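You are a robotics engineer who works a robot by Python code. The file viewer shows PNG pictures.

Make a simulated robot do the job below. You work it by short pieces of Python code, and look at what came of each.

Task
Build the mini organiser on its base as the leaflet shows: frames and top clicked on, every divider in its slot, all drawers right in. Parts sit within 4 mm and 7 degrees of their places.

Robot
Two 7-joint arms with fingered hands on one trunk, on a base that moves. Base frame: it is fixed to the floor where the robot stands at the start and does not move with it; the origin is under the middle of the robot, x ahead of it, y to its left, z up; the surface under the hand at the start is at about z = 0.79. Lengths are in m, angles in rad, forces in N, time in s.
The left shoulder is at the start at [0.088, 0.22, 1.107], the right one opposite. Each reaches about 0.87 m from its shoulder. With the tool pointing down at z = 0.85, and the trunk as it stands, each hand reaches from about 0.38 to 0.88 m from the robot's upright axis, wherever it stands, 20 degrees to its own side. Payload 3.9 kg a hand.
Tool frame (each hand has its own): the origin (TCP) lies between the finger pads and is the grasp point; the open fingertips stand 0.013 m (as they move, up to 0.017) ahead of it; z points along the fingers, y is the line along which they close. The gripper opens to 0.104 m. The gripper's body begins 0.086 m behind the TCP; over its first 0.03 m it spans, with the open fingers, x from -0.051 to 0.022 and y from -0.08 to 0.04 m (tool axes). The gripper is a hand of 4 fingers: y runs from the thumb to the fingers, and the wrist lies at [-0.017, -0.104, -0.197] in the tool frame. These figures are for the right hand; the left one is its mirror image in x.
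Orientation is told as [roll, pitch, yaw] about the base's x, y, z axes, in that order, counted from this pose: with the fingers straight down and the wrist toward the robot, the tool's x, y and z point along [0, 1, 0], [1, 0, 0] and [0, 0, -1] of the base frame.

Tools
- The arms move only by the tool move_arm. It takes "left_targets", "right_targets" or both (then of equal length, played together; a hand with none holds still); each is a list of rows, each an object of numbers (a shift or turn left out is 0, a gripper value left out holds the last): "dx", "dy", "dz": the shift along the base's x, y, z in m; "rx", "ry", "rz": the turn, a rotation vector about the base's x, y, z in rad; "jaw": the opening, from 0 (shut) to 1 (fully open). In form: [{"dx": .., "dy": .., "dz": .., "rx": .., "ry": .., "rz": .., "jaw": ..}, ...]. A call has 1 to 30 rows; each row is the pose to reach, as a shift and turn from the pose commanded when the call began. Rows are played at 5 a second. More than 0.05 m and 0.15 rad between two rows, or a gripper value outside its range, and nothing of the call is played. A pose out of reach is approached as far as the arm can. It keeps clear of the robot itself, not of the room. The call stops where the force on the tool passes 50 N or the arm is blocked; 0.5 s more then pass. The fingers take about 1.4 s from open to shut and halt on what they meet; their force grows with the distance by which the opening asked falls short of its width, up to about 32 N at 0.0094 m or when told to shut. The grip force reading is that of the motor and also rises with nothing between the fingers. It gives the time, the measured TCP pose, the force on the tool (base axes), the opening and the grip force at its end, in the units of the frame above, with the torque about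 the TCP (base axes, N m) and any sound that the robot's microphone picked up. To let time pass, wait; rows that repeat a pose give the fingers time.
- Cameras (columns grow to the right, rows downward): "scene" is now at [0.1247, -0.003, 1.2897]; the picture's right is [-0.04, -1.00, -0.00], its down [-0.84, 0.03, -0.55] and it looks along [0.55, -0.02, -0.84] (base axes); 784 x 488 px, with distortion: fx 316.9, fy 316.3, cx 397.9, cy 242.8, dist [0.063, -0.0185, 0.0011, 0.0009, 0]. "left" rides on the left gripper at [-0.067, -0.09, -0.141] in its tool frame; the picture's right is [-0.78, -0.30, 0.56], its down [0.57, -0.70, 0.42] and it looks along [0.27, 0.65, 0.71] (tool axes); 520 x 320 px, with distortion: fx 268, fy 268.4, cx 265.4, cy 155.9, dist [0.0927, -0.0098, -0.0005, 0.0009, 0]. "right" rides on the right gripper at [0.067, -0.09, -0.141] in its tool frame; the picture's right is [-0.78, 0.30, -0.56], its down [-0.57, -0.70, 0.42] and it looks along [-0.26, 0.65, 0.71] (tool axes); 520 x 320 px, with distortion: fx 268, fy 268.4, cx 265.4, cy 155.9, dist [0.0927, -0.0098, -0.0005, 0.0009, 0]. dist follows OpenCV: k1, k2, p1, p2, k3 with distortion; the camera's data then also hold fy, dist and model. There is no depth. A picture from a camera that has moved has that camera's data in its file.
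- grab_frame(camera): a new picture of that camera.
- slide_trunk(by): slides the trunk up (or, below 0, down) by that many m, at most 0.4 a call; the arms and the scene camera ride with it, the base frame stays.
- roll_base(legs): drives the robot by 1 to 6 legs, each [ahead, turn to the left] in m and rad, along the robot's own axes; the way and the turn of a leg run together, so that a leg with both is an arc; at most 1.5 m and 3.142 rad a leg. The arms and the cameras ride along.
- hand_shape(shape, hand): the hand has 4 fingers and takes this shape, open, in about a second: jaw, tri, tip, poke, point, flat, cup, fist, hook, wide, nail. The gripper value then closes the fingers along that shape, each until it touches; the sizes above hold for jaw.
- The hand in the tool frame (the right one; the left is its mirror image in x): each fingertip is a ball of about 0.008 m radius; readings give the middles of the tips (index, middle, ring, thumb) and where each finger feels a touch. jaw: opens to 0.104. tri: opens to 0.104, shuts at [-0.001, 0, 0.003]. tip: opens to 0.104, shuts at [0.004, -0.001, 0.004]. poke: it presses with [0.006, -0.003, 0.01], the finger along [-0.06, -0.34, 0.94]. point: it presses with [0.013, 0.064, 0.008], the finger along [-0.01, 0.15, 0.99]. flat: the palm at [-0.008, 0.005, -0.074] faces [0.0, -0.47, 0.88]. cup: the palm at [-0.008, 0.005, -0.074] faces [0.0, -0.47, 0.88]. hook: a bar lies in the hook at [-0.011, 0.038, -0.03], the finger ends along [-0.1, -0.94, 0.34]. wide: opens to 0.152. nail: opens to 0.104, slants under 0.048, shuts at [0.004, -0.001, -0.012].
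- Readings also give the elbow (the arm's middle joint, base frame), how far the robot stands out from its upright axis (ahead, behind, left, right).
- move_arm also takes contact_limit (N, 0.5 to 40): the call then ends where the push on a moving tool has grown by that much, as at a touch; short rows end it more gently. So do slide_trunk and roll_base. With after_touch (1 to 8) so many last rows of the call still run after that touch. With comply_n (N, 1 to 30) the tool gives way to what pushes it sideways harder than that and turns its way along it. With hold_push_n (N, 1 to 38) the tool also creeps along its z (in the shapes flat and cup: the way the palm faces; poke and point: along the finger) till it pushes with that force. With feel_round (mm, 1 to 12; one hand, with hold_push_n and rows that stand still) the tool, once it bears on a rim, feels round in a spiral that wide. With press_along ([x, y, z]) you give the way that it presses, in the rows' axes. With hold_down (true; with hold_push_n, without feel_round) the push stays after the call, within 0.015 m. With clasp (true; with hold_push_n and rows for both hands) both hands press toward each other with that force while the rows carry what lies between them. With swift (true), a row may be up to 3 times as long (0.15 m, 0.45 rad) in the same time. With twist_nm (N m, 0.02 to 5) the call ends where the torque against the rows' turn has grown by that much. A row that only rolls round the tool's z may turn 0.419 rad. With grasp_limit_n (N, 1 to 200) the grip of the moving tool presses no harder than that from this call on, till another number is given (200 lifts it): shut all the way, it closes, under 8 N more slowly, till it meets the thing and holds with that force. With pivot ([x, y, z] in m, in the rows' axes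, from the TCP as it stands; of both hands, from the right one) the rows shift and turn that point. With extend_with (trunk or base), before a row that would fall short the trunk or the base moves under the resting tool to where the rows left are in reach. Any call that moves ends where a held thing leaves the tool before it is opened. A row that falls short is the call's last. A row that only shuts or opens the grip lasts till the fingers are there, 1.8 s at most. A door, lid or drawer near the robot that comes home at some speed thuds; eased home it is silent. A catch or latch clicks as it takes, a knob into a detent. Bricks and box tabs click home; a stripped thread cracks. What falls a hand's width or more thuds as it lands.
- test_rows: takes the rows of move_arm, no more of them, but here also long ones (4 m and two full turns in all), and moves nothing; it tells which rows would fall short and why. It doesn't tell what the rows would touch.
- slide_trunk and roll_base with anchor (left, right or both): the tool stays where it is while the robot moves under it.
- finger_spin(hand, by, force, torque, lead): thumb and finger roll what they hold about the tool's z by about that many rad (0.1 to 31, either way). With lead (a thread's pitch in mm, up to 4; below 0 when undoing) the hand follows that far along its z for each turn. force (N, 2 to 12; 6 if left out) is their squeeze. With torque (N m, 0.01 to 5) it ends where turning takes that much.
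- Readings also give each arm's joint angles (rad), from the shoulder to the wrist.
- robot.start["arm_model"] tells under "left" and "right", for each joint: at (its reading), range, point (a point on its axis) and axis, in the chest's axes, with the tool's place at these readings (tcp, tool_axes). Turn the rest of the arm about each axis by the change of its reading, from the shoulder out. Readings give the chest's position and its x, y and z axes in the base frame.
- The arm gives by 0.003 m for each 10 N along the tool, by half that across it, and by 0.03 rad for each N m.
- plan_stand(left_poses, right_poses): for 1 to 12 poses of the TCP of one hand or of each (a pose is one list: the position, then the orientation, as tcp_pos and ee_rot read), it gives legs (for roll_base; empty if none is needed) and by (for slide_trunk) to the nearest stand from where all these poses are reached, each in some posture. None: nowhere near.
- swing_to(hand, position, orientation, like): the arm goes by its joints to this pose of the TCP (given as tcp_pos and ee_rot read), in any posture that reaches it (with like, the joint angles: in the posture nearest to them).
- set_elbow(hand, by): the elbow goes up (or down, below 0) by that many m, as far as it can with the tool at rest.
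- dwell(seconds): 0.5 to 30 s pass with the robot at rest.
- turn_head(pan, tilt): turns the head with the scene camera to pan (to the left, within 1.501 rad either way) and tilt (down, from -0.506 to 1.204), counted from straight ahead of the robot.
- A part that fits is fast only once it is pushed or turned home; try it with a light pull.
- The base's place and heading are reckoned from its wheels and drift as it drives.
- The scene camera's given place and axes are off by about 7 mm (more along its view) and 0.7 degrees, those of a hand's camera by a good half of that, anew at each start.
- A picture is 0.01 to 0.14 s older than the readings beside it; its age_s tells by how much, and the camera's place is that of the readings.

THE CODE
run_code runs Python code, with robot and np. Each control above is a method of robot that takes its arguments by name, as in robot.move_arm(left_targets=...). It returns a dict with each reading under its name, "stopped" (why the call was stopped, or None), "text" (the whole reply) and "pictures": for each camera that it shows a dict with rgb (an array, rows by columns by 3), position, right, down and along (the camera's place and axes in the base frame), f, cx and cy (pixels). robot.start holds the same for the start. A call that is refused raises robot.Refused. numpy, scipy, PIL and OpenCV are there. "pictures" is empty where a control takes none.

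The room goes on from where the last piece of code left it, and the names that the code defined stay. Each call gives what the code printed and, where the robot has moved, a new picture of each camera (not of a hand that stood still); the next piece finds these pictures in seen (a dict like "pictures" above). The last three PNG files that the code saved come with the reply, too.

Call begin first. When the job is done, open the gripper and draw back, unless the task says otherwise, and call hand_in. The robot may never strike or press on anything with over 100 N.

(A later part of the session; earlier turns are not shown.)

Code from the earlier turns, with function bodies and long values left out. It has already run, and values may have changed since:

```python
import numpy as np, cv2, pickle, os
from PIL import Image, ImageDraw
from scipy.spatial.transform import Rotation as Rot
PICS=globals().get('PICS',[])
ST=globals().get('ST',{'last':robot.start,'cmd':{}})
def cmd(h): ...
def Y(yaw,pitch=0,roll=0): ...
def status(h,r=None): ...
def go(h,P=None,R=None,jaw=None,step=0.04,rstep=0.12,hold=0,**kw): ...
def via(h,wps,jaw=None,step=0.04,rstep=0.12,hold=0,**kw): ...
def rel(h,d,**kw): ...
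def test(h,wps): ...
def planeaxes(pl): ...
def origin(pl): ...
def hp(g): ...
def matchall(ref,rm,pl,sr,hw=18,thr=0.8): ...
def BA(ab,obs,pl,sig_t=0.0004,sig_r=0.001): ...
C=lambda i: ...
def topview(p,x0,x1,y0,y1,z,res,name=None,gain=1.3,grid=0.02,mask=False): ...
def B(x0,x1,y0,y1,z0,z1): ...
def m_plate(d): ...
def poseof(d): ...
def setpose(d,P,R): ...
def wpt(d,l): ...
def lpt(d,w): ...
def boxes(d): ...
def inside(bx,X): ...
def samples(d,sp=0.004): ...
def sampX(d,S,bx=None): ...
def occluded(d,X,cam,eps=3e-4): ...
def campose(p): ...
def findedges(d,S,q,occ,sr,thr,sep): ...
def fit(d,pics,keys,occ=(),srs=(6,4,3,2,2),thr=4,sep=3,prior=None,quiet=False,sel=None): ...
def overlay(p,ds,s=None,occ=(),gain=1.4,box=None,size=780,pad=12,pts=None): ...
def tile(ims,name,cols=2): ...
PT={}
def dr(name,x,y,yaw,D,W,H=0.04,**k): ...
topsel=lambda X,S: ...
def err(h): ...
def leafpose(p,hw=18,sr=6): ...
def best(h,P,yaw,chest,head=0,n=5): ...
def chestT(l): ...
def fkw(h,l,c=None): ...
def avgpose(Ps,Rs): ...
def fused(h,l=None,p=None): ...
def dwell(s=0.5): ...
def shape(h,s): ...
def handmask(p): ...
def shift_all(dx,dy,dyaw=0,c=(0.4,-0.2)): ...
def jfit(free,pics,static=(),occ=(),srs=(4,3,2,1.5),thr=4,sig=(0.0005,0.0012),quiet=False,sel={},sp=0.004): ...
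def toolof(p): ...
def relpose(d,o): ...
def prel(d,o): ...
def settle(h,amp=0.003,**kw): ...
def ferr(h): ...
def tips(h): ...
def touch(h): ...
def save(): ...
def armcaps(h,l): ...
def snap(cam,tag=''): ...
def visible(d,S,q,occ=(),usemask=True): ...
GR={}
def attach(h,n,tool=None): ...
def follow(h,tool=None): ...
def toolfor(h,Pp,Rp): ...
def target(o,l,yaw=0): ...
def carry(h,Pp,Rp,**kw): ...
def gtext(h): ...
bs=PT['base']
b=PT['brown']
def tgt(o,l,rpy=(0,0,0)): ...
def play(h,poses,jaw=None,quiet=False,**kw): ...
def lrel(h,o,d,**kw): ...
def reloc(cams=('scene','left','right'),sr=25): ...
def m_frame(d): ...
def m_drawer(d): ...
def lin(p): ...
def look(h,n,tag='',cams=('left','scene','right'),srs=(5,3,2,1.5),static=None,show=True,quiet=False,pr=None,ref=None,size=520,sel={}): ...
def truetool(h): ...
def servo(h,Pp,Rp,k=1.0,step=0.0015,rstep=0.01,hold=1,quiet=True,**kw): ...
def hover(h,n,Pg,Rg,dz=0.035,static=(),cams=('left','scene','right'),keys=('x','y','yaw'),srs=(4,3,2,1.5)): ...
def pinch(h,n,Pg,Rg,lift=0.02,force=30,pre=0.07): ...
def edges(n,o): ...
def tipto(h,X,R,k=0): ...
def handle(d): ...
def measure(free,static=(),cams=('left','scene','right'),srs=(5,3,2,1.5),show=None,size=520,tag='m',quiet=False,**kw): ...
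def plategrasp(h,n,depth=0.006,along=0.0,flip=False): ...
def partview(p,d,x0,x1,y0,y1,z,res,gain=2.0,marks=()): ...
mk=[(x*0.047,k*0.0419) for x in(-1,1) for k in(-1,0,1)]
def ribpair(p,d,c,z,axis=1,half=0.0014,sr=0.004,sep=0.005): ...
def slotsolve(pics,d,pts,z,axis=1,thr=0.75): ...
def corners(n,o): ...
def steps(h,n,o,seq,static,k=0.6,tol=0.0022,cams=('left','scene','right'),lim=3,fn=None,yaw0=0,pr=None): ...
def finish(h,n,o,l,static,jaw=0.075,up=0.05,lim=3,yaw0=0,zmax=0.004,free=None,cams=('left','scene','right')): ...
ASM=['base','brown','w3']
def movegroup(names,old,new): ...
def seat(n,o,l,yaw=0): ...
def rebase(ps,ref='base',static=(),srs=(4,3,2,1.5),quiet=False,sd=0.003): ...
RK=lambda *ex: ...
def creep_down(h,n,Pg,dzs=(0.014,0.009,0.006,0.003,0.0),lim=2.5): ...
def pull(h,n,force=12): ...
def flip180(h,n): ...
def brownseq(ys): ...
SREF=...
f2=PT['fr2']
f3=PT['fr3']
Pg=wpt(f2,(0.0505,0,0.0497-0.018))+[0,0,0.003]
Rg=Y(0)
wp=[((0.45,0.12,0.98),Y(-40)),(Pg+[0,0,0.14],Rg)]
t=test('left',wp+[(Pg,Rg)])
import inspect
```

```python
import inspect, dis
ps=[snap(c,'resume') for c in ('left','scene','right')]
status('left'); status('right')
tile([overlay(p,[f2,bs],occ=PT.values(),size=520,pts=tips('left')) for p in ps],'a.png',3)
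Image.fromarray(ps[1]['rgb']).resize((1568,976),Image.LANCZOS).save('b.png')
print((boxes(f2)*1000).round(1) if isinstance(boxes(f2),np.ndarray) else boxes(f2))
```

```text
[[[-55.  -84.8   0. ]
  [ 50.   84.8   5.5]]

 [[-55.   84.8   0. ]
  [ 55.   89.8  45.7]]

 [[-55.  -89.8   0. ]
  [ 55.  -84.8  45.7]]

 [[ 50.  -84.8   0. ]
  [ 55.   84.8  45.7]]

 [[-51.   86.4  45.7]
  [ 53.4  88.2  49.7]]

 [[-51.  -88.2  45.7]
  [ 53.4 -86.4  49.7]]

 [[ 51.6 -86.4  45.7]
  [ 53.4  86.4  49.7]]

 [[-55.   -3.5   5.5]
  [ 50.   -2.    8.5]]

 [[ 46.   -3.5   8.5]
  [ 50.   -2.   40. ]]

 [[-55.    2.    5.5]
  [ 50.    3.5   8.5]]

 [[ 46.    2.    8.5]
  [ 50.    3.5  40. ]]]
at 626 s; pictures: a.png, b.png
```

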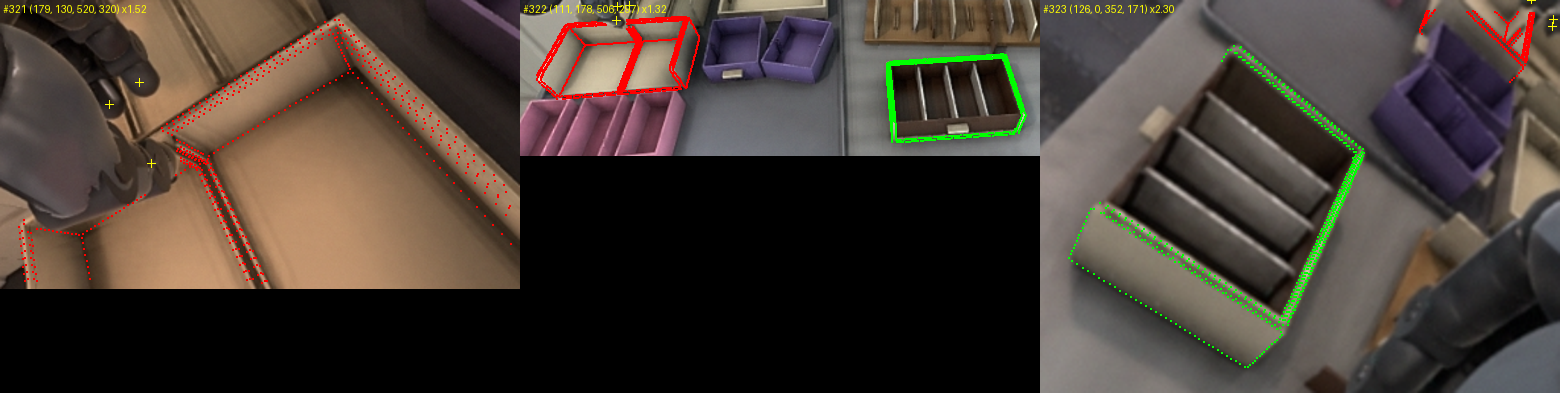

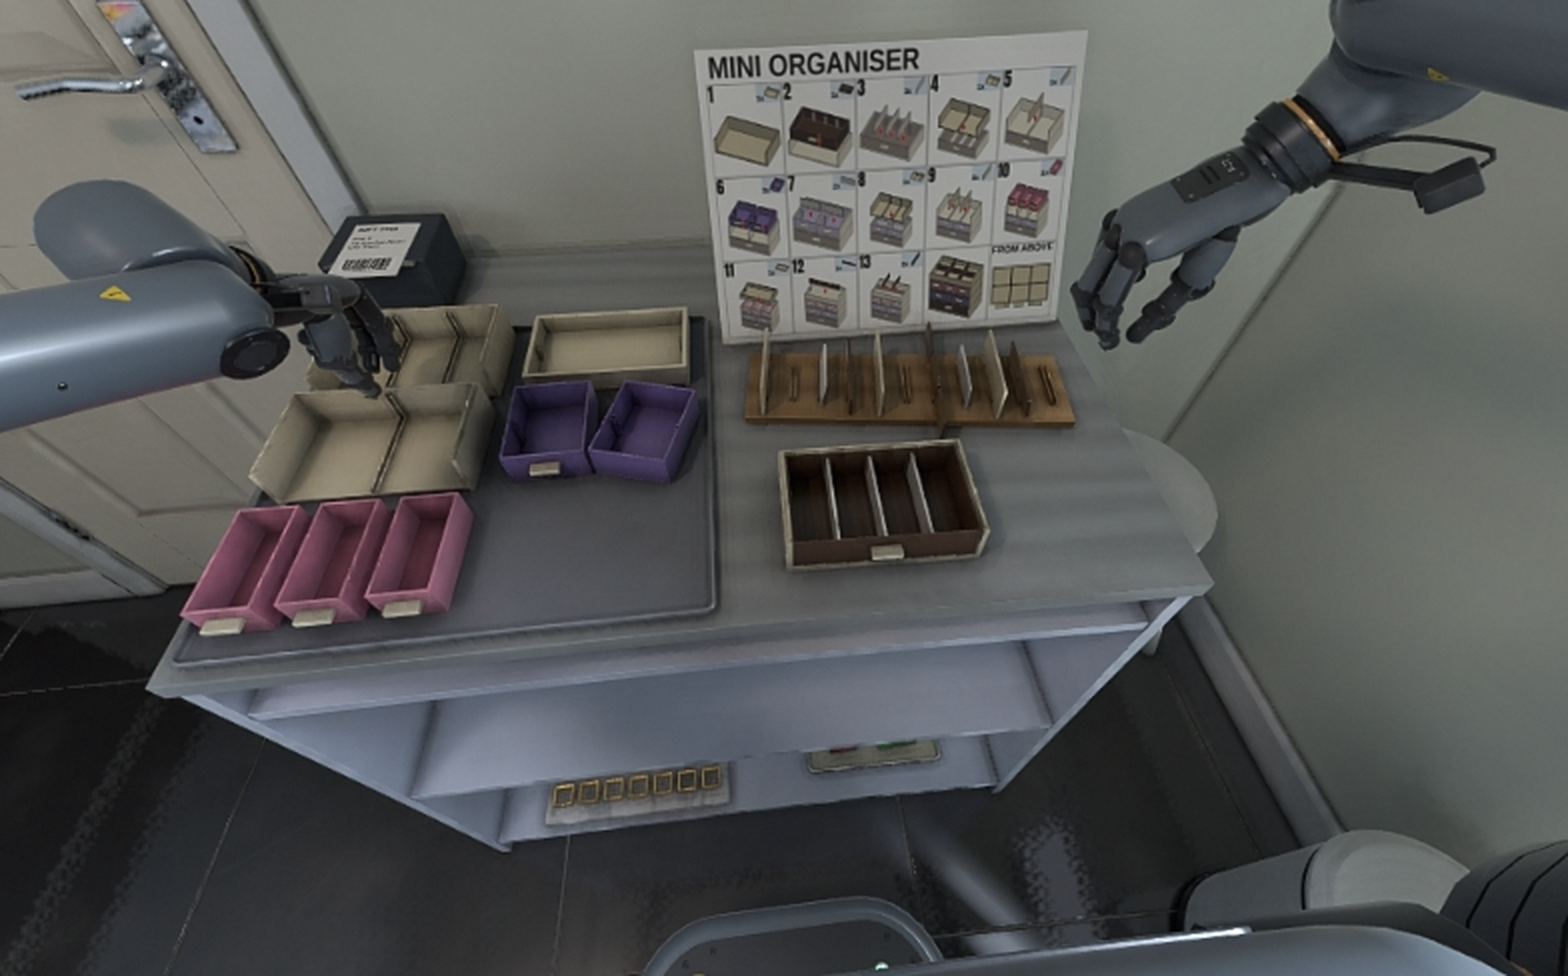

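```python
Pg=wpt(f2,(0.0505,0,0.0497-0.018))+[0,0,0.003]; Rg=Y(0)
print(Pg,cmd('left')[0], (lpt(f2,tips('left'))*1000).round(1))
ok=pinch('left','fr2',Pg,Rg,force=30,pre=0.11,lift=0.02)
print(ok)
if ok:
    ps=look('left','fr2',static=[f3,PT['purA'],PT['top']],ref=f3)
    print({k:round(f2[k],4) for k in ('x','y','z','yaw','roll','pitch')})
    print((lpt(f2,tips('left'))*1000).round(1))
```

```text
[0.5297 0.2459 0.8269] [0.5296 0.2447 0.8619] [[ 68.8  -7.8  66.6]
 [ 68.8  10.5  66.1]
 [ 44.3  29.1 123.8]
 [ 32.7   0.3  67.4]]
left t=628 P=[0.5306 0.2461 0.8258] rpy=[-0.1 -0.1 -0.4] err=[ 0.9  0.2 -1.1] rerr=[-0.1 -0.1 -0.4] F=[-0.1, 0.2, -0.7] T=[0.0, 0.0, -0.02] gap=0.0195 grip=0.1
left_finger_gap: 0.0095 | left_grip_force: 29.9 | left_fingertips: [[-0.0083, 0.0109, 0.0027], [0.0111, 0.0106, 0.0024], [0.0301, -0.0044, -0.0638], [-0.0003, -0.0094, 0.0008]] | left_touch: [[-0.008, 0.0057, 0.0028], [0.011, 0.0062, 0.0029], -, [-0.0004, -0.0036, 0.0006]]
left t=632 P=[0.5308 0.2459 0.8467] rpy=[ 0.  -0.1 -0.4] err=[ 1.1  0.  -0.2] rerr=[-0.  -0.1 -0.4] F=[0.8, -0.5, -1.3] T=[0.03, -0.04, -0.01] gap=0.0095 grip=29.9
left_finger_gap: 0.0094 | left_grip_force: 30.2 | left_fingertips: [[-0.0083, 0.0109, 0.0027], [0.0111, 0.0106, 0.0024], [0.0301, -0.0044, -0.0638], [-0.0003, -0.0094, 0.0008]] | left_touch: [[-0.0081, 0.0065, 0.0029], [0.0105, 0.0059, 0.0035], -, [-0.0004, -0.0035, 0.0011]]
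True
  fr2 x=480.9(0.4) y=244.3(0.2) z=813.0(0.4) yaw=0.78(0.23) roll=0.92(0.22) pitch=0.39(0.50) n [268, 698, 161]
  med 0.43 pic shifts [[0.3, 0.4, -0.2], [-0.1, 0.3, -0.0], [-0.0, 0.1, 0.0]]
  fr2 in fr3: xyz=[-132.3   -0.6   20.8] rpy=[0.92 0.39 0.76]
{'x': 0.4809, 'y': 0.2443, 'z': 0.813, 'yaw': 0.0135, 'roll': 0.016, 'pitch': 0.0068}
[[60.2 -6.9 32. ]
 [60.2 12.5 32. ]
 [44.9 32.9 97.7]
 [40.   1.5 33.5]]
at 633 s; pictures: scene, left, a.png
```

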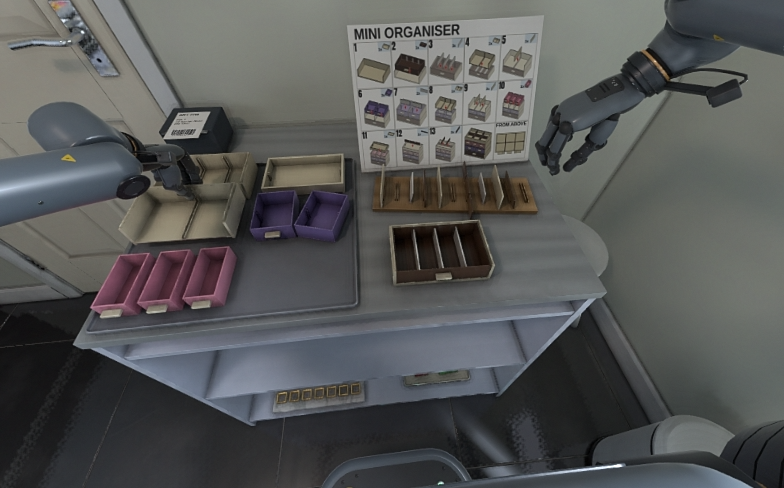

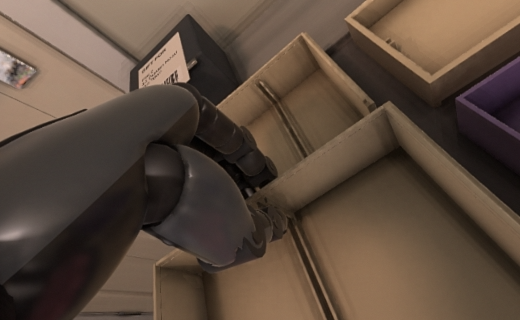

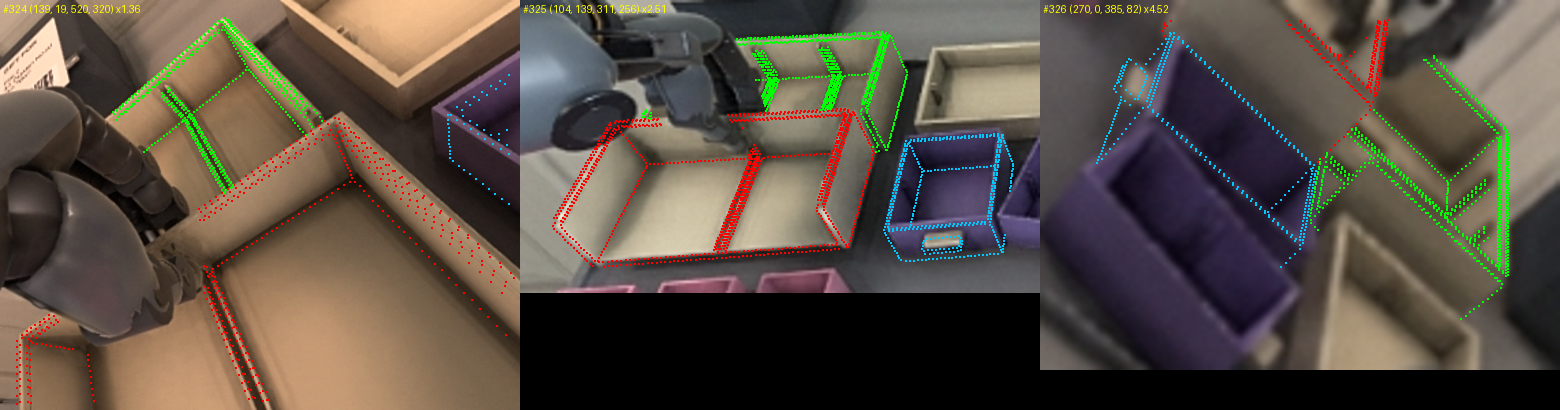

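```python
h='left'
P1=np.array([f2['x'],f2['y'],0.875]); 
Pt,Rt=tgt(bs,(0,0,0.0462+0.035))
wps=[toolfor(h,P1,poseof(f2)[1]),toolfor(h,np.array([0.40,0.0,0.88]),Rt),toolfor(h,Pt,Rt)]
t=test(h,wps); print(t)
```

```text
every row is in reach
left fingertips at the last pose, as now bent (base frame): [[0.411, -0.249, 0.902], [0.412, -0.23, 0.902], [0.395, -0.21, 0.968], [0.391, -0.24, 0.904]]
at 633 s; pictures: scene
```

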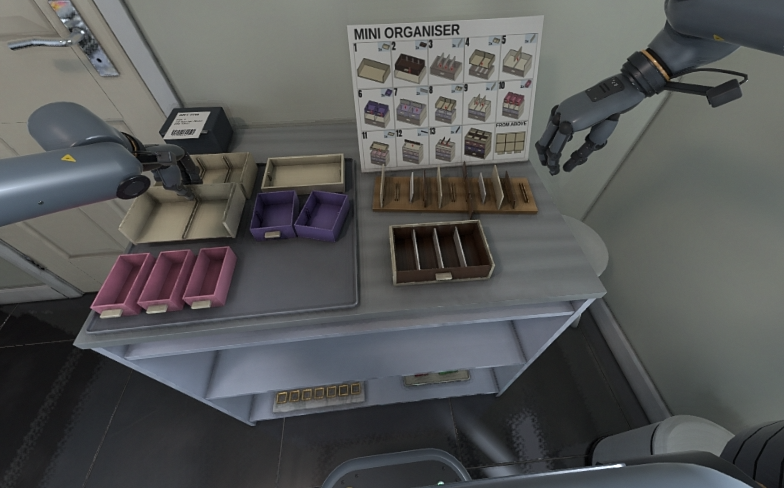

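```python
go(h,*wps[0],step=0.012,quiet=True)
via(h,wps[1:],step=0.025,rstep=0.05,hold=1); settle(h,0.002); dwell(); print(gtext(h))
ps=look(h,'fr2',static=[bs]+RK(),ref=bs); edges('fr2',bs)
```

```text
left t=639 P=[ 0.3993 -0.2379  0.9051] rpy=[-0.8 -0.6 -2.1] err=[-0.2  2.  -0.1] rerr=[ 0.1 -0.1 -0.1] F=[-0.2, 0.3, -1.0] T=[-0.01, -0.03, 0.04] gap=0.0092 grip=29.8
left_finger_gap: 0.0093 | left_grip_force: 30.2 | left_fingertips: [[-0.0083, 0.0109, 0.0027], [0.0111, 0.0106, 0.0024], [0.0301, -0.0044, -0.0638], [-0.0003, -0.0094, 0.0008]] | left_touch: [[-0.0076, 0.0064, 0.0032], [0.0111, 0.0059, 0.003], -, [-0.0006, -0.0042, 0.0015]]
  fr2 x=351.7(0.3) y=-241.9(0.2) z=870.5(0.3) yaw=-0.27(0.17) roll=0.70(0.19) pitch=0.55(0.37) n [263, 523, 506]
  med 0.43 pic shifts [[0.6, -0.3, -0.5], [0.2, 0.5, 0.0], [-0.2, 0.2, 0.0]]
  fr2 in base: xyz=[ 0.7 -1.4 81. ] rpy=[0.7  0.55 0.72]
     left edge y,z [[87.7, 82.7], [89.1, 81.6]] right edge [[-91.9, 80.5], [-90.6, 79.4]]
at 642 s; pictures: scene, left, a.png
```

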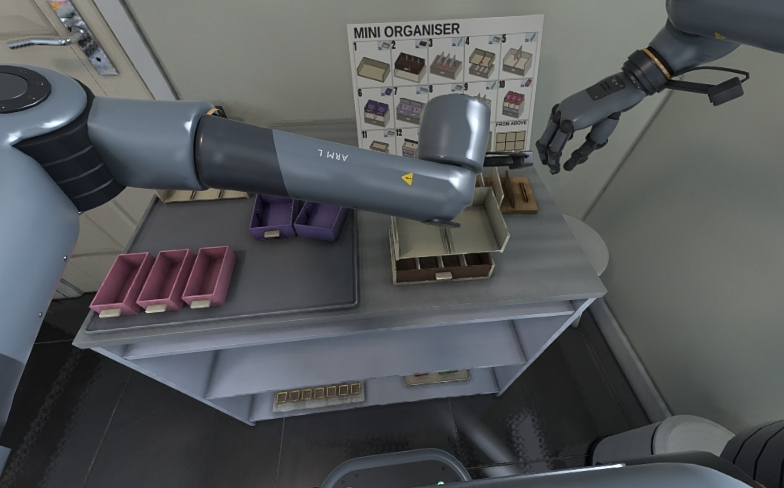

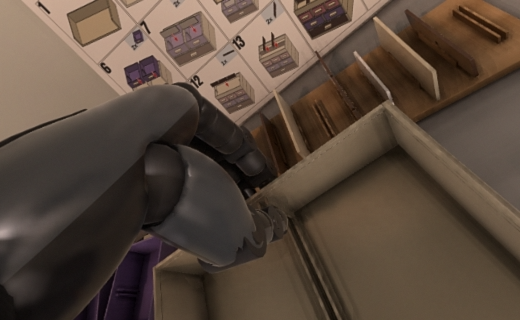

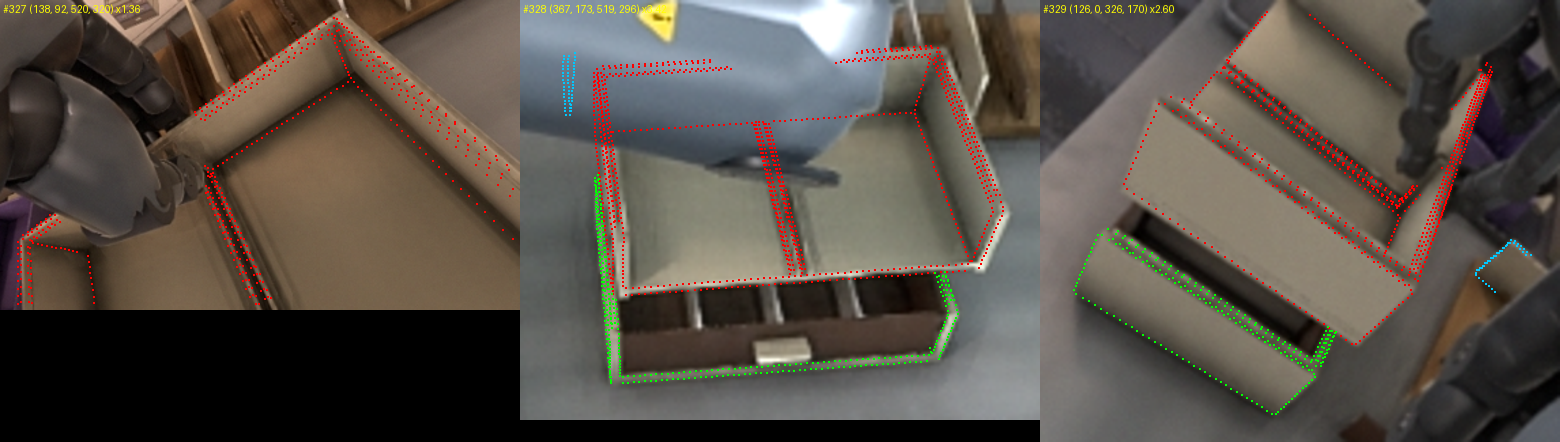

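```python
st=[bs]+RK()
servo(h,*tgt(bs,(0,0,0.0462+0.016)),k=0.8,step=0.004,contact_limit=3); dwell()
ps=look(h,'fr2',static=st,ref=bs,show=False,quiet=True); edges('fr2',bs)
servo(h,*tgt(bs,(0,0,0.0462+0.011)),k=0.6,step=0.002,contact_limit=3,hold=2); dwell()
ps=look(h,'fr2',static=st,ref=bs,show=False,srs=(3,2,1.5)); edges('fr2',bs)
tile([overlay(ps[1],[f2,bs],occ=PT.values(),size=780),overlay(ps[2],[f2,bs],occ=PT.values(),size=780)],'a.png',2)
tile([overlay(ps[1],[],box=(367,173,519,296),size=780),overlay(ps[2],[],box=(120,0,330,175),size=780)],'b.png',2)
```

```text
fr2 in base: xyz=[-0.5 -0.1 61.3] rpy=[ 0.12 -1.03  0.5 ]
     left edge y,z [[89.3, 60.5], [90.2, 62.5]] right edge [[-90.4, 60.1], [-89.5, 62.1]]
  fr2 x=352.4(0.3) y=-241.8(0.2) z=847.1(0.3) yaw=-1.88(0.13) roll=-0.34(0.18) pitch=-1.93(0.34) n [305, 511, 571]
  med 0.41 pic shifts [[0.6, -0.2, -0.3], [-0.1, 0.5, 0.0], [-0.1, 0.1, 0.0]]
  fr2 in base: xyz=[ 1.4 -1.4 57.6] rpy=[-0.34 -1.93 -0.88]
     left edge y,z [[89.3, 55.2], [87.6, 58.9]] right edge [[-90.3, 56.3], [-92.0, 60.0]]
at 646 s; pictures: scene, left, a.png, b.png
```

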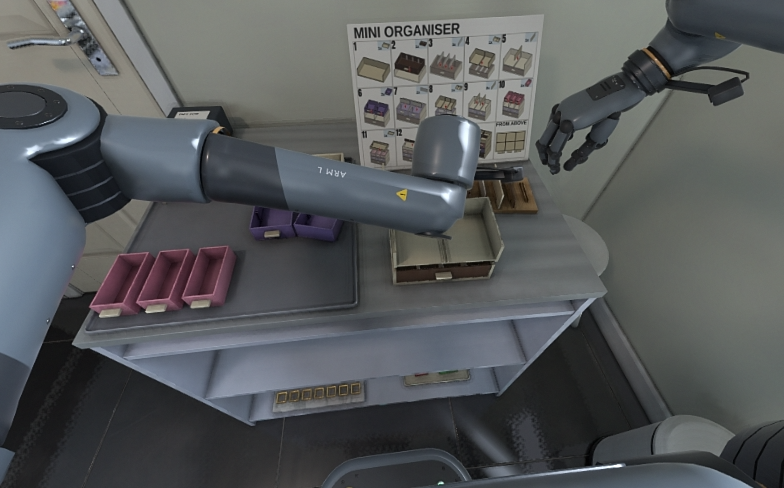

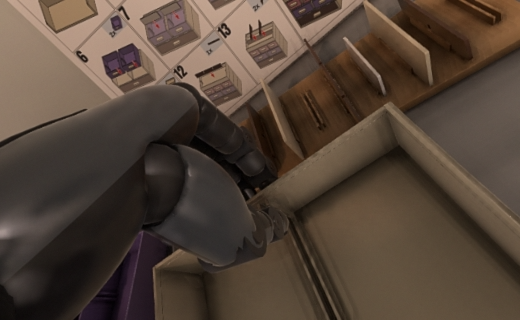

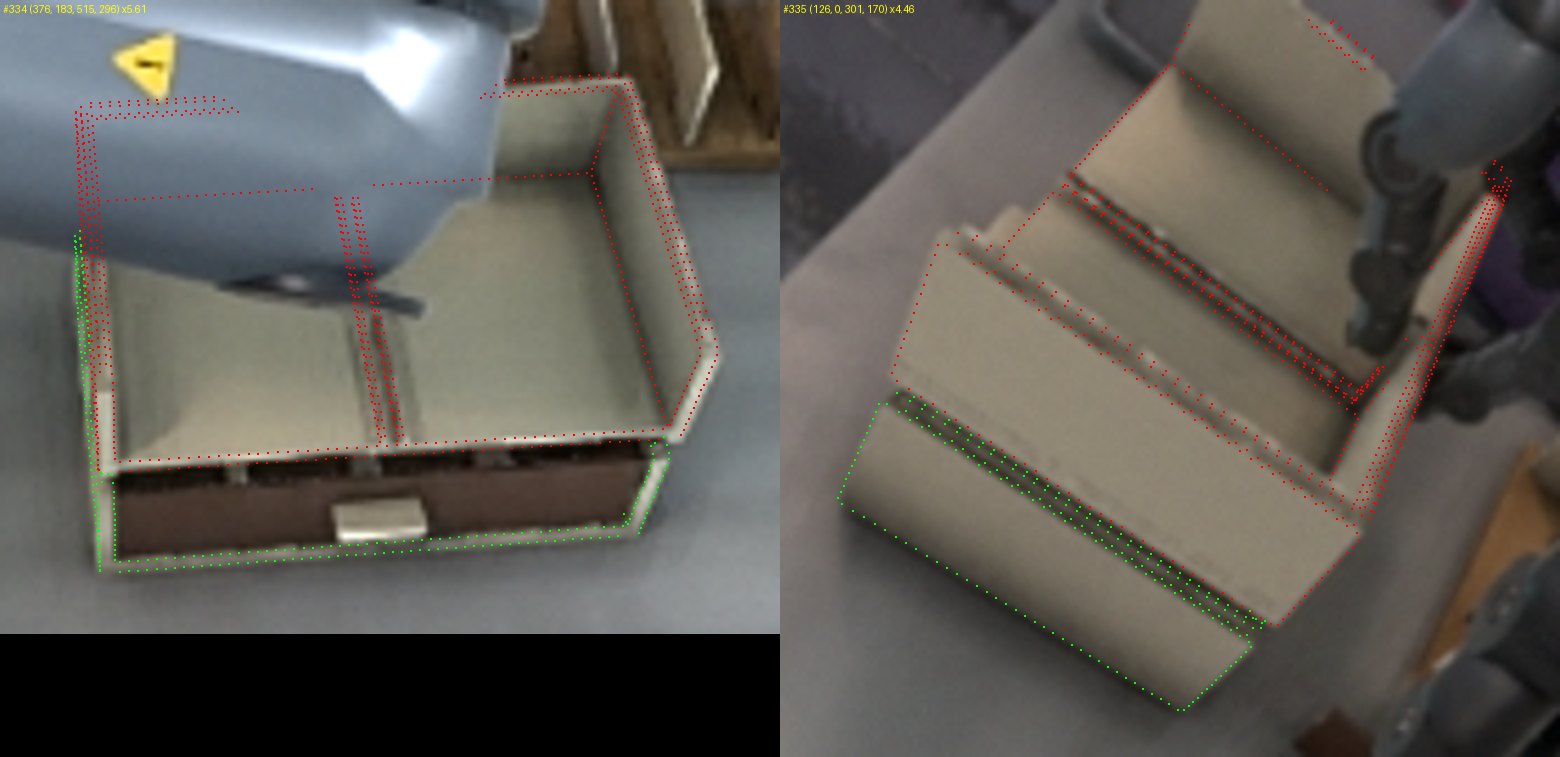

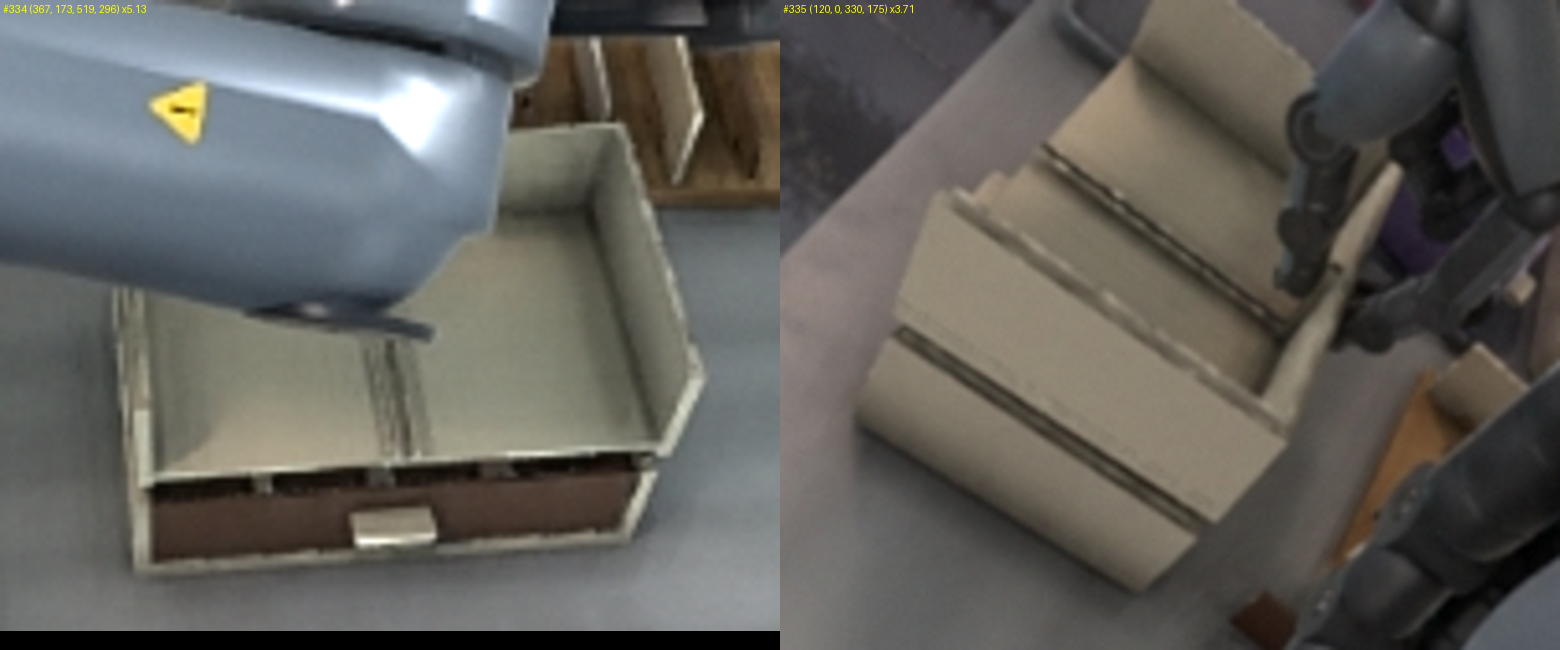

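```python
def cmp(h):
    Pn,Rn=truetool(h); Pc,Rc=cmd(h); Pf,Rf=fused(h)
    print('  true-cmd',((Pn-Pc)*1000).round(1),np.degrees(Rot.from_matrix(Rn@Rc.T).as_rotvec()).round(2),' fused-cmd',((Pf-Pc)*1000).round(1),np.degrees(Rot.from_matrix(Rf@Rc.T).as_rotvec()).round(2),' inhand',(GR[h][1]*1000).round(1),np.degrees(Rot.from_matrix(Y(0)@GR[h][2]).as_euler('xyz')).round(2))
cmp(h)
ps=look(h,'fr2',static=st,ref=bs,show=False,srs=(3,2,1.5),quiet=True); cmp(h)
servo(h,*tgt(bs,(0,0,0.0462+0.009)),k=0.6,step=0.002,contact_limit=3,hold=2); dwell()
ps=look(h,'fr2',static=st,ref=bs,show=False,srs=(3,2,1.5),quiet=True); edges('fr2',bs); cmp(h)
```

```text
true-cmd [-0.2 -1.5  0.4] [-0.01 -0.17  0.03]  fused-cmd [ 0.4 -0.5  0.6] [-0.02 -0.22  0.  ]  inhand [ -2.5 -46.8  34.9] [ 1.33 -1.65  1.26]
  fr2 in base: xyz=[ 1.4 -1.5 57.7] rpy=[-0.44 -2.43 -0.9 ]
  true-cmd [-0.2 -1.5  0.4] [-0.01 -0.17  0.03]  fused-cmd [ 0.4 -0.5  0.6] [-0.02 -0.22  0.  ]  inhand [ -2.6 -46.8  34.8] [ 1.22 -2.15  1.22]
  fr2 in base: xyz=[-0.6  0.4 55.2] rpy=[ 0.21 -0.06  0.14]
     left edge y,z [[90.1, 55.5], [90.4, 55.6]] right edge [[-89.6, 54.8], [-89.3, 54.9]]
  true-cmd [-0.7 -0.5  0.4] [ 0.15 -0.17  0.11]  fused-cmd [0.7 0.4 0.5] [ 0.22 -0.23  0.13]  inhand [ -2.5 -46.9  34.9] [ 1.27 -2.15  1.27]
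at 648 s; pictures: scene, left
```

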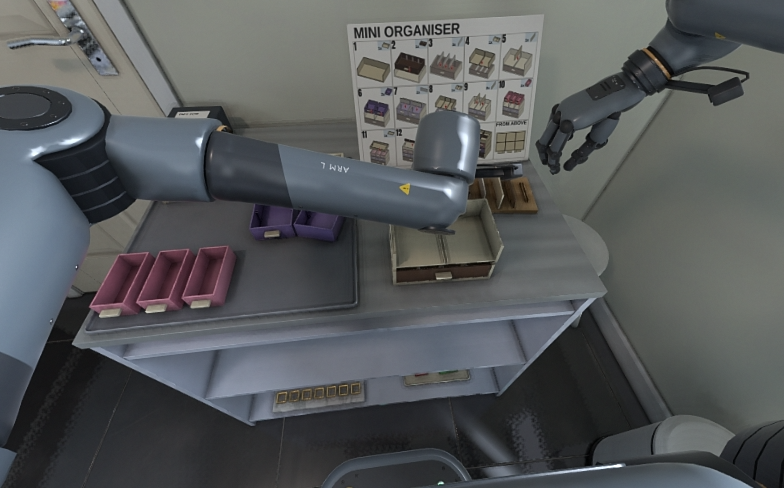

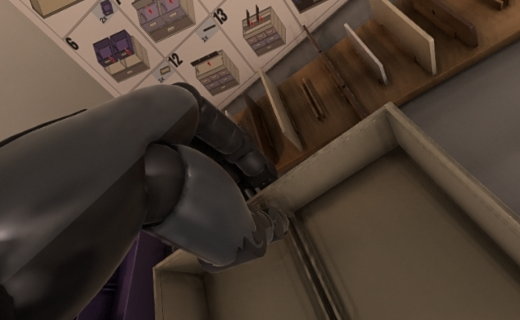

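```python
def fe(n,o): edges(n,o); cmp(h)
ok=steps(h,'fr2',bs,[((0,0,0.0522),(0,0,0)),((0,0,0.0495),(0,0,0)),((0,0,0.0470),(0,0,0))],st,k=0.6,fn=fe,lim=3)
print(ok,gtext(h)); print(ST['last']['text'][:600])
```

```text
fr2 in base: xyz=[-1.  -1.  52.9] rpy=[ 0.56 -0.29  0.79]
     left edge y,z [[88.1, 53.5], [89.6, 54.1]] right edge [[-91.6, 51.8], [-90.1, 52.3]]
  true-cmd [-1.3 -1.3 -0.5] [ 0.36 -0.2   0.29]  fused-cmd [-0.1 -0.6  0.1] [ 0.35 -0.26  0.26]  inhand [ -2.5 -47.1  33.3] [ 1.55 -2.36  1.82]
     slip in hand z [-1.4 -1.7] F [-0.7, -0.7, -1.2] T [0.0, -0.04, 0.01]
  STOP stopped in row 5 (left hand): the force on the tool changed by as much as was asked; the comman
  fr2 in base: xyz=[ 0.4  0.3 48. ] rpy=[0.69 0.47 0.48]
     left edge y,z [[89.7, 49.6], [90.6, 48.6]] right edge [[-90.0, 47.4], [-89.0, 46.5]]
  true-cmd [-0.3 -1.4 -0.3] [ 0.36 -0.17 -0.05]  fused-cmd [ 0.6 -0.5 -0.2] [ 0.37 -0.21 -0.05]  inhand [ -1.8 -47.2  34.7] [ 2.06 -1.85  2.54]
     slip in hand z [0.9 1.9] F [0.1, 0.0, 0.3] T [0.07, -0.05, 0.02]
  HALT
False left_finger_gap: 0.0089 | left_grip_force: 29.8 | left_fingertips: [[-0.0083, 0.0109, 0.0027], [0.0115, 0.0101, 0.0034], [0.0301, -0.0044, -0.0638], [-0.0012, -0.0102, 0.0005]] | left_touch: [[-0.0079, 0.0055, 0.0026], [0.0111, 0.0053, 0.0026], -, [-0.001, -0.004, 0.0008]]
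clock: 651.1
left_tcp_pos: [0.401, -0.2395, 0.8702]
left_ee_rot: [-0.024, 0.039, -0.054]
left_ft_force: [0.1, 0.0, 0.3]
left_mean force: [-0.09, -0.07, 0.38]
left_ft_torque: [0.07, -0.05, 0.02]
left_finger_gap: 0.0089
left_grip_force: 29.8
left_shape: tri
left_fingertips: [[-0.0083, 0.0109, 0.0027], [0.0115, 0.0101, 0.0034], [0.0301, -0.0044, -0.0638], [-0.0012, -0.0102, 0.0005]]
left_touch: [[-0.0079, 0.0055, 0.0026], [0.0111, 0.0053, 0.0026], -, [-0.001, -0.004, 0.0008]]
left_joint angles: [1.581, 0.515, -1.536, 1.848, 0.944, -1.333, 1.745]
left_elbow: [0.2456, 0.1316, 1.1278]
right_tcp_pos:
at 651 s; pictures: scene, left, a.png
```

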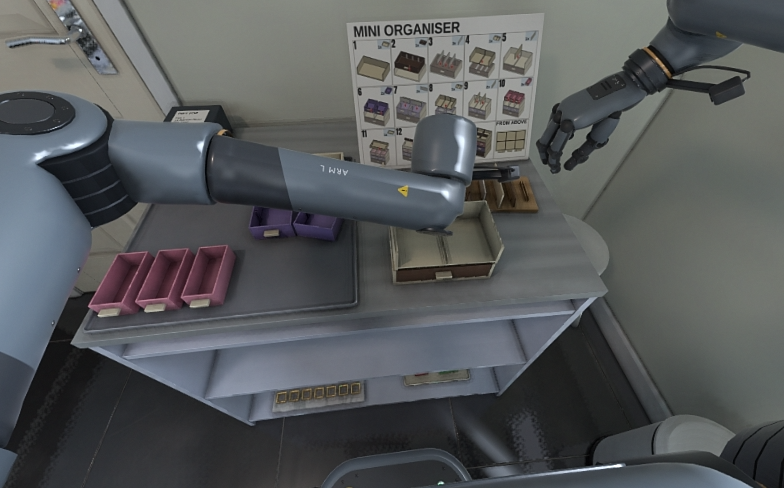

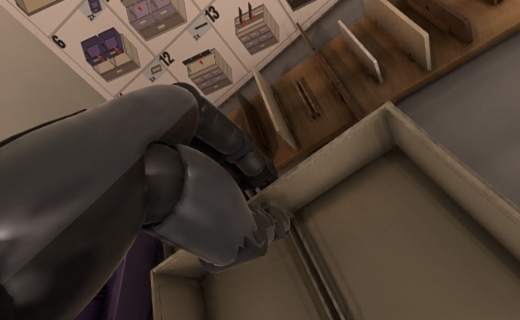

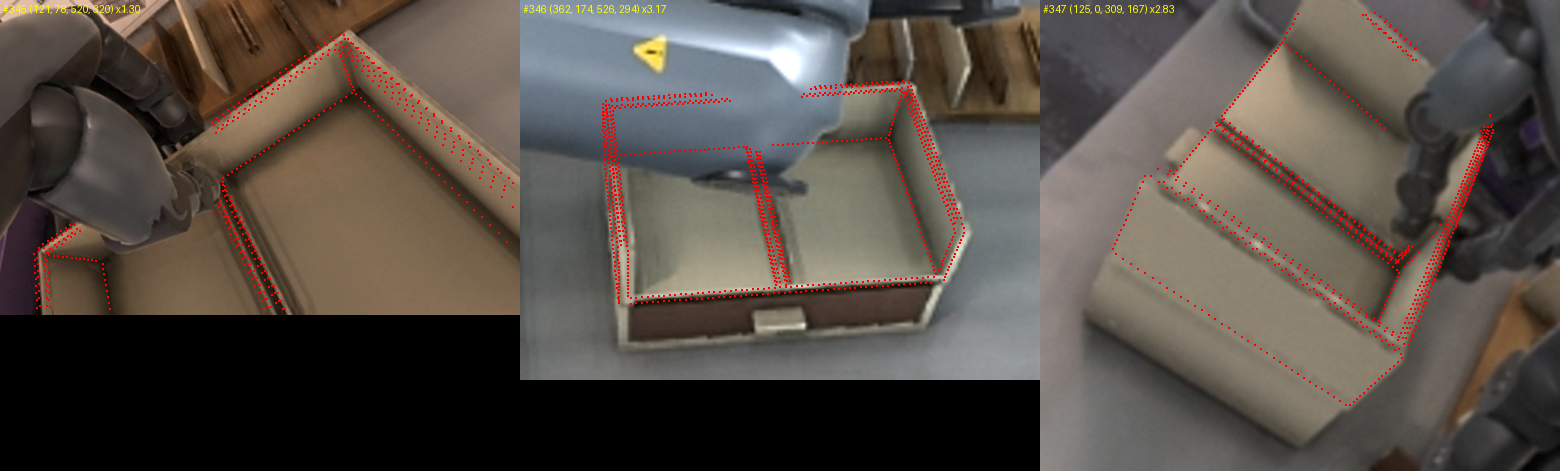

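```python
ps=[snap(c,'seat') for c in ('left','scene','right')]
bs2=dict(bs)
jfit([(f2,['x','y','z','yaw','roll','pitch']),(bs,dict(x=0.002,y=0.002,yaw=0.01))],ps,static=RK(),occ=PT.values(),srs=(3,2,1.5)); prel(f2,bs); movegroup([n for n in ASM if n!='base'],bs2,bs)
tile([overlay(ps[1],[f2,bs],occ=PT.values(),box=(375,190,515,296),size=780),overlay(ps[2],[f2,bs],occ=PT.values(),box=(120,0,330,175),size=780)],'a.png',2)
tile([overlay(ps[1],[],box=(375,190,515,296),size=780),overlay(ps[2],[],box=(120,0,330,175),size=780)],'b.png',2)
```

```text
fr2 x=351.2(0.4) y=-240.5(0.2) z=837.2(0.4) yaw=0.08(0.16) roll=0.63(0.22) pitch=1.02(0.41) n [257, 587, 533]
  base x=351.6(0.5) y=-239.4(0.4) yaw=-1.08(0.28) n [2, 204, 47]
  med 0.45 pic shifts [[0.4, 0.2, -0.2], [-0.1, 0.2, 0.0], [-0.1, 0.2, 0.0]]
  fr2 in base: xyz=[-0.4 -1.1 47.7] rpy=[0.63 1.02 1.17]
at 651 s; pictures: a.png, b.png
```

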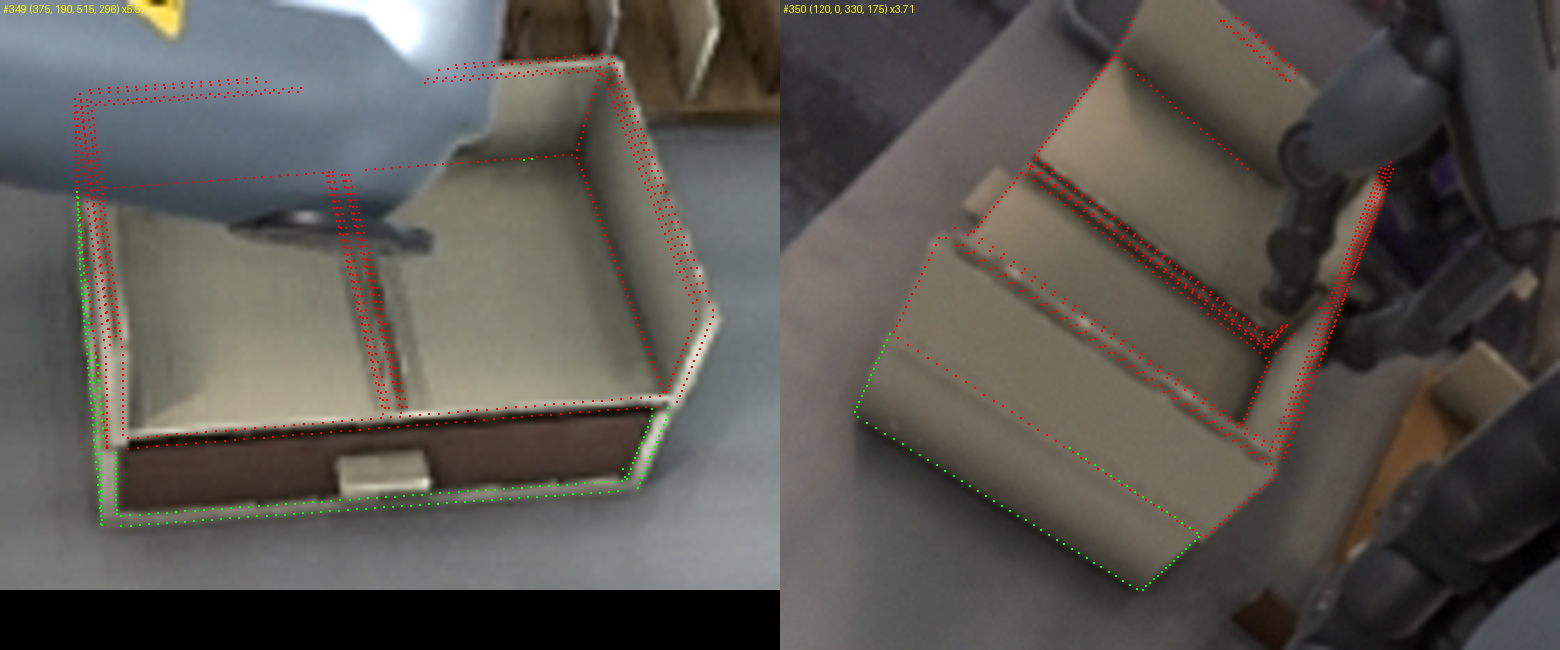

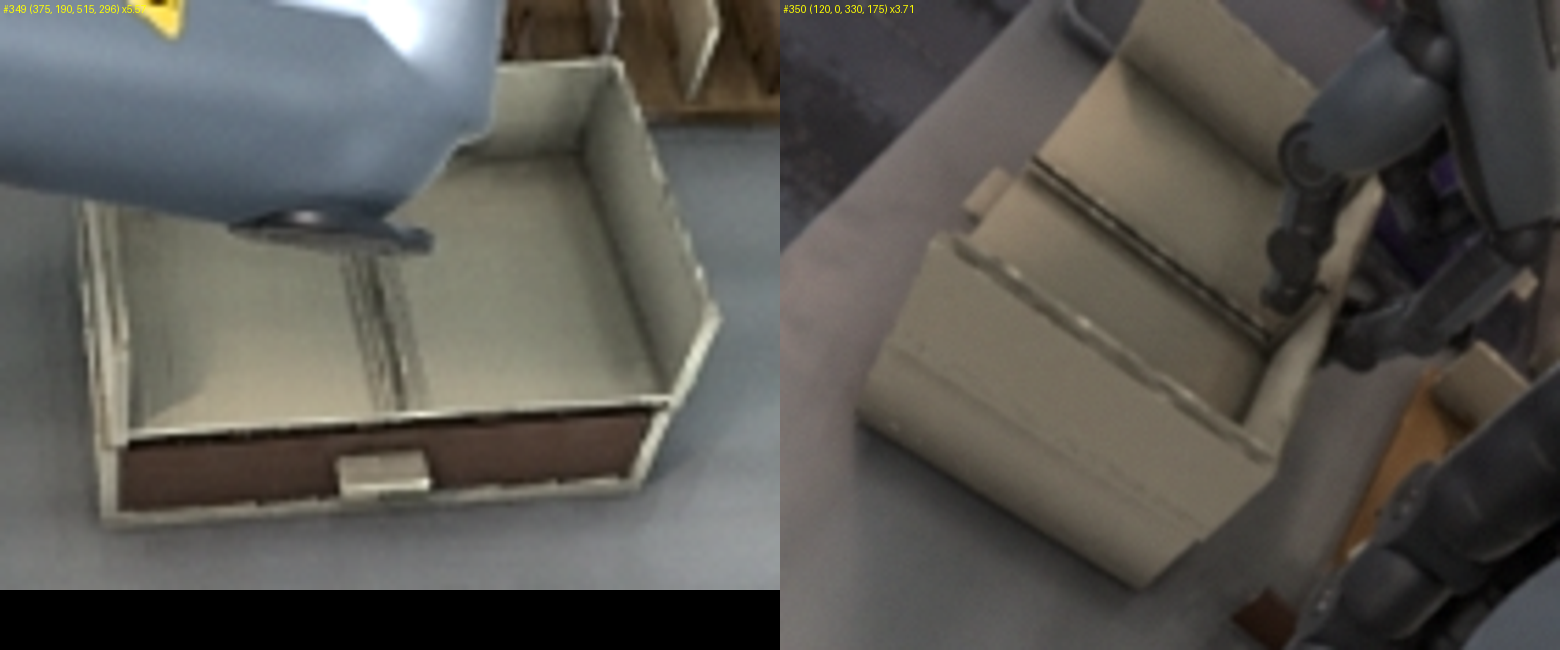

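```python
attach(h,'fr2',toolof(ps[0]))
servo(h,*tgt(bs,(0,0,0.0485),(0.3,0.3,0.2)),k=1.0,step=0.0007,rstep=0.005,contact_limit=3,hold=2); dwell()
def both(n,tag='seat',show=True,ref='base'):
    ps=[snap(c,tag) for c in ('left','scene','right')]
    if h in GR and GR[h][0]==n: follow(h)
    o=dict(PT[ref])
    jfit([(PT[n],['x','y','z','yaw','roll','pitch']),(PT[ref],dict(x=0.002,y=0.002,yaw=0.01))],ps,static=RK(),occ=PT.values(),srs=(3,2,1.5)); prel(PT[n],PT[ref]); movegroup([m for m in ASM if m!=ref and m!=n],o,PT[ref]); edges(n,PT[ref])
    if h in GR and GR[h][0]==n: attach(h,n,toolof(ps[0 if h=='left' else 2]))
    return ps
ps=both('fr2'); print(gtext(h),ST['last']['left_ft_force'],ST['last']['left_ft_torque'])
tile([overlay(ps[1],[],box=(375,190,515,296),size=780),overlay(ps[2],[],box=(120,0,330,175),size=780)],'b.png',2)
```

```text
fr2 x=351.8(0.4) y=-239.5(0.2) z=837.9(0.3) yaw=-1.16(0.15) roll=0.55(0.18) pitch=0.27(0.34) n [281, 586, 559]
  base x=352.1(0.5) y=-239.3(0.4) yaw=-1.14(0.27) n [0, 186, 91]
  med 0.42 pic shifts [[0.6, 0.4, -0.0], [-0.2, 0.2, 0.2], [0.2, 0.2, 0.2]]
  fr2 in base: xyz=[-0.3 -0.2 48.4] rpy=[ 0.55  0.27 -0.02]
     left edge y,z [[89.7, 49.5], [89.7, 49.0]] right edge [[-90.0, 47.8], [-90.0, 47.2]]
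left_finger_gap: 0.0085 | left_grip_force: 29.9 | left_fingertips: [[-0.0083, 0.0109, 0.0027], [0.0115, 0.0101, 0.0034], [0.0301, -0.0044, -0.0638], [0.0003, -0.0101, 0.0013]] | left_touch: [[-0.0082, 0.0059, 0.0026], [0.0107, 0.0063, 0.0025], -, [0.0007, -0.0045, 0.0011]] [0.4, -0.2, -0.3] [0.04, -0.02, 0.0]
at 653 s; pictures: scene, b.png
```

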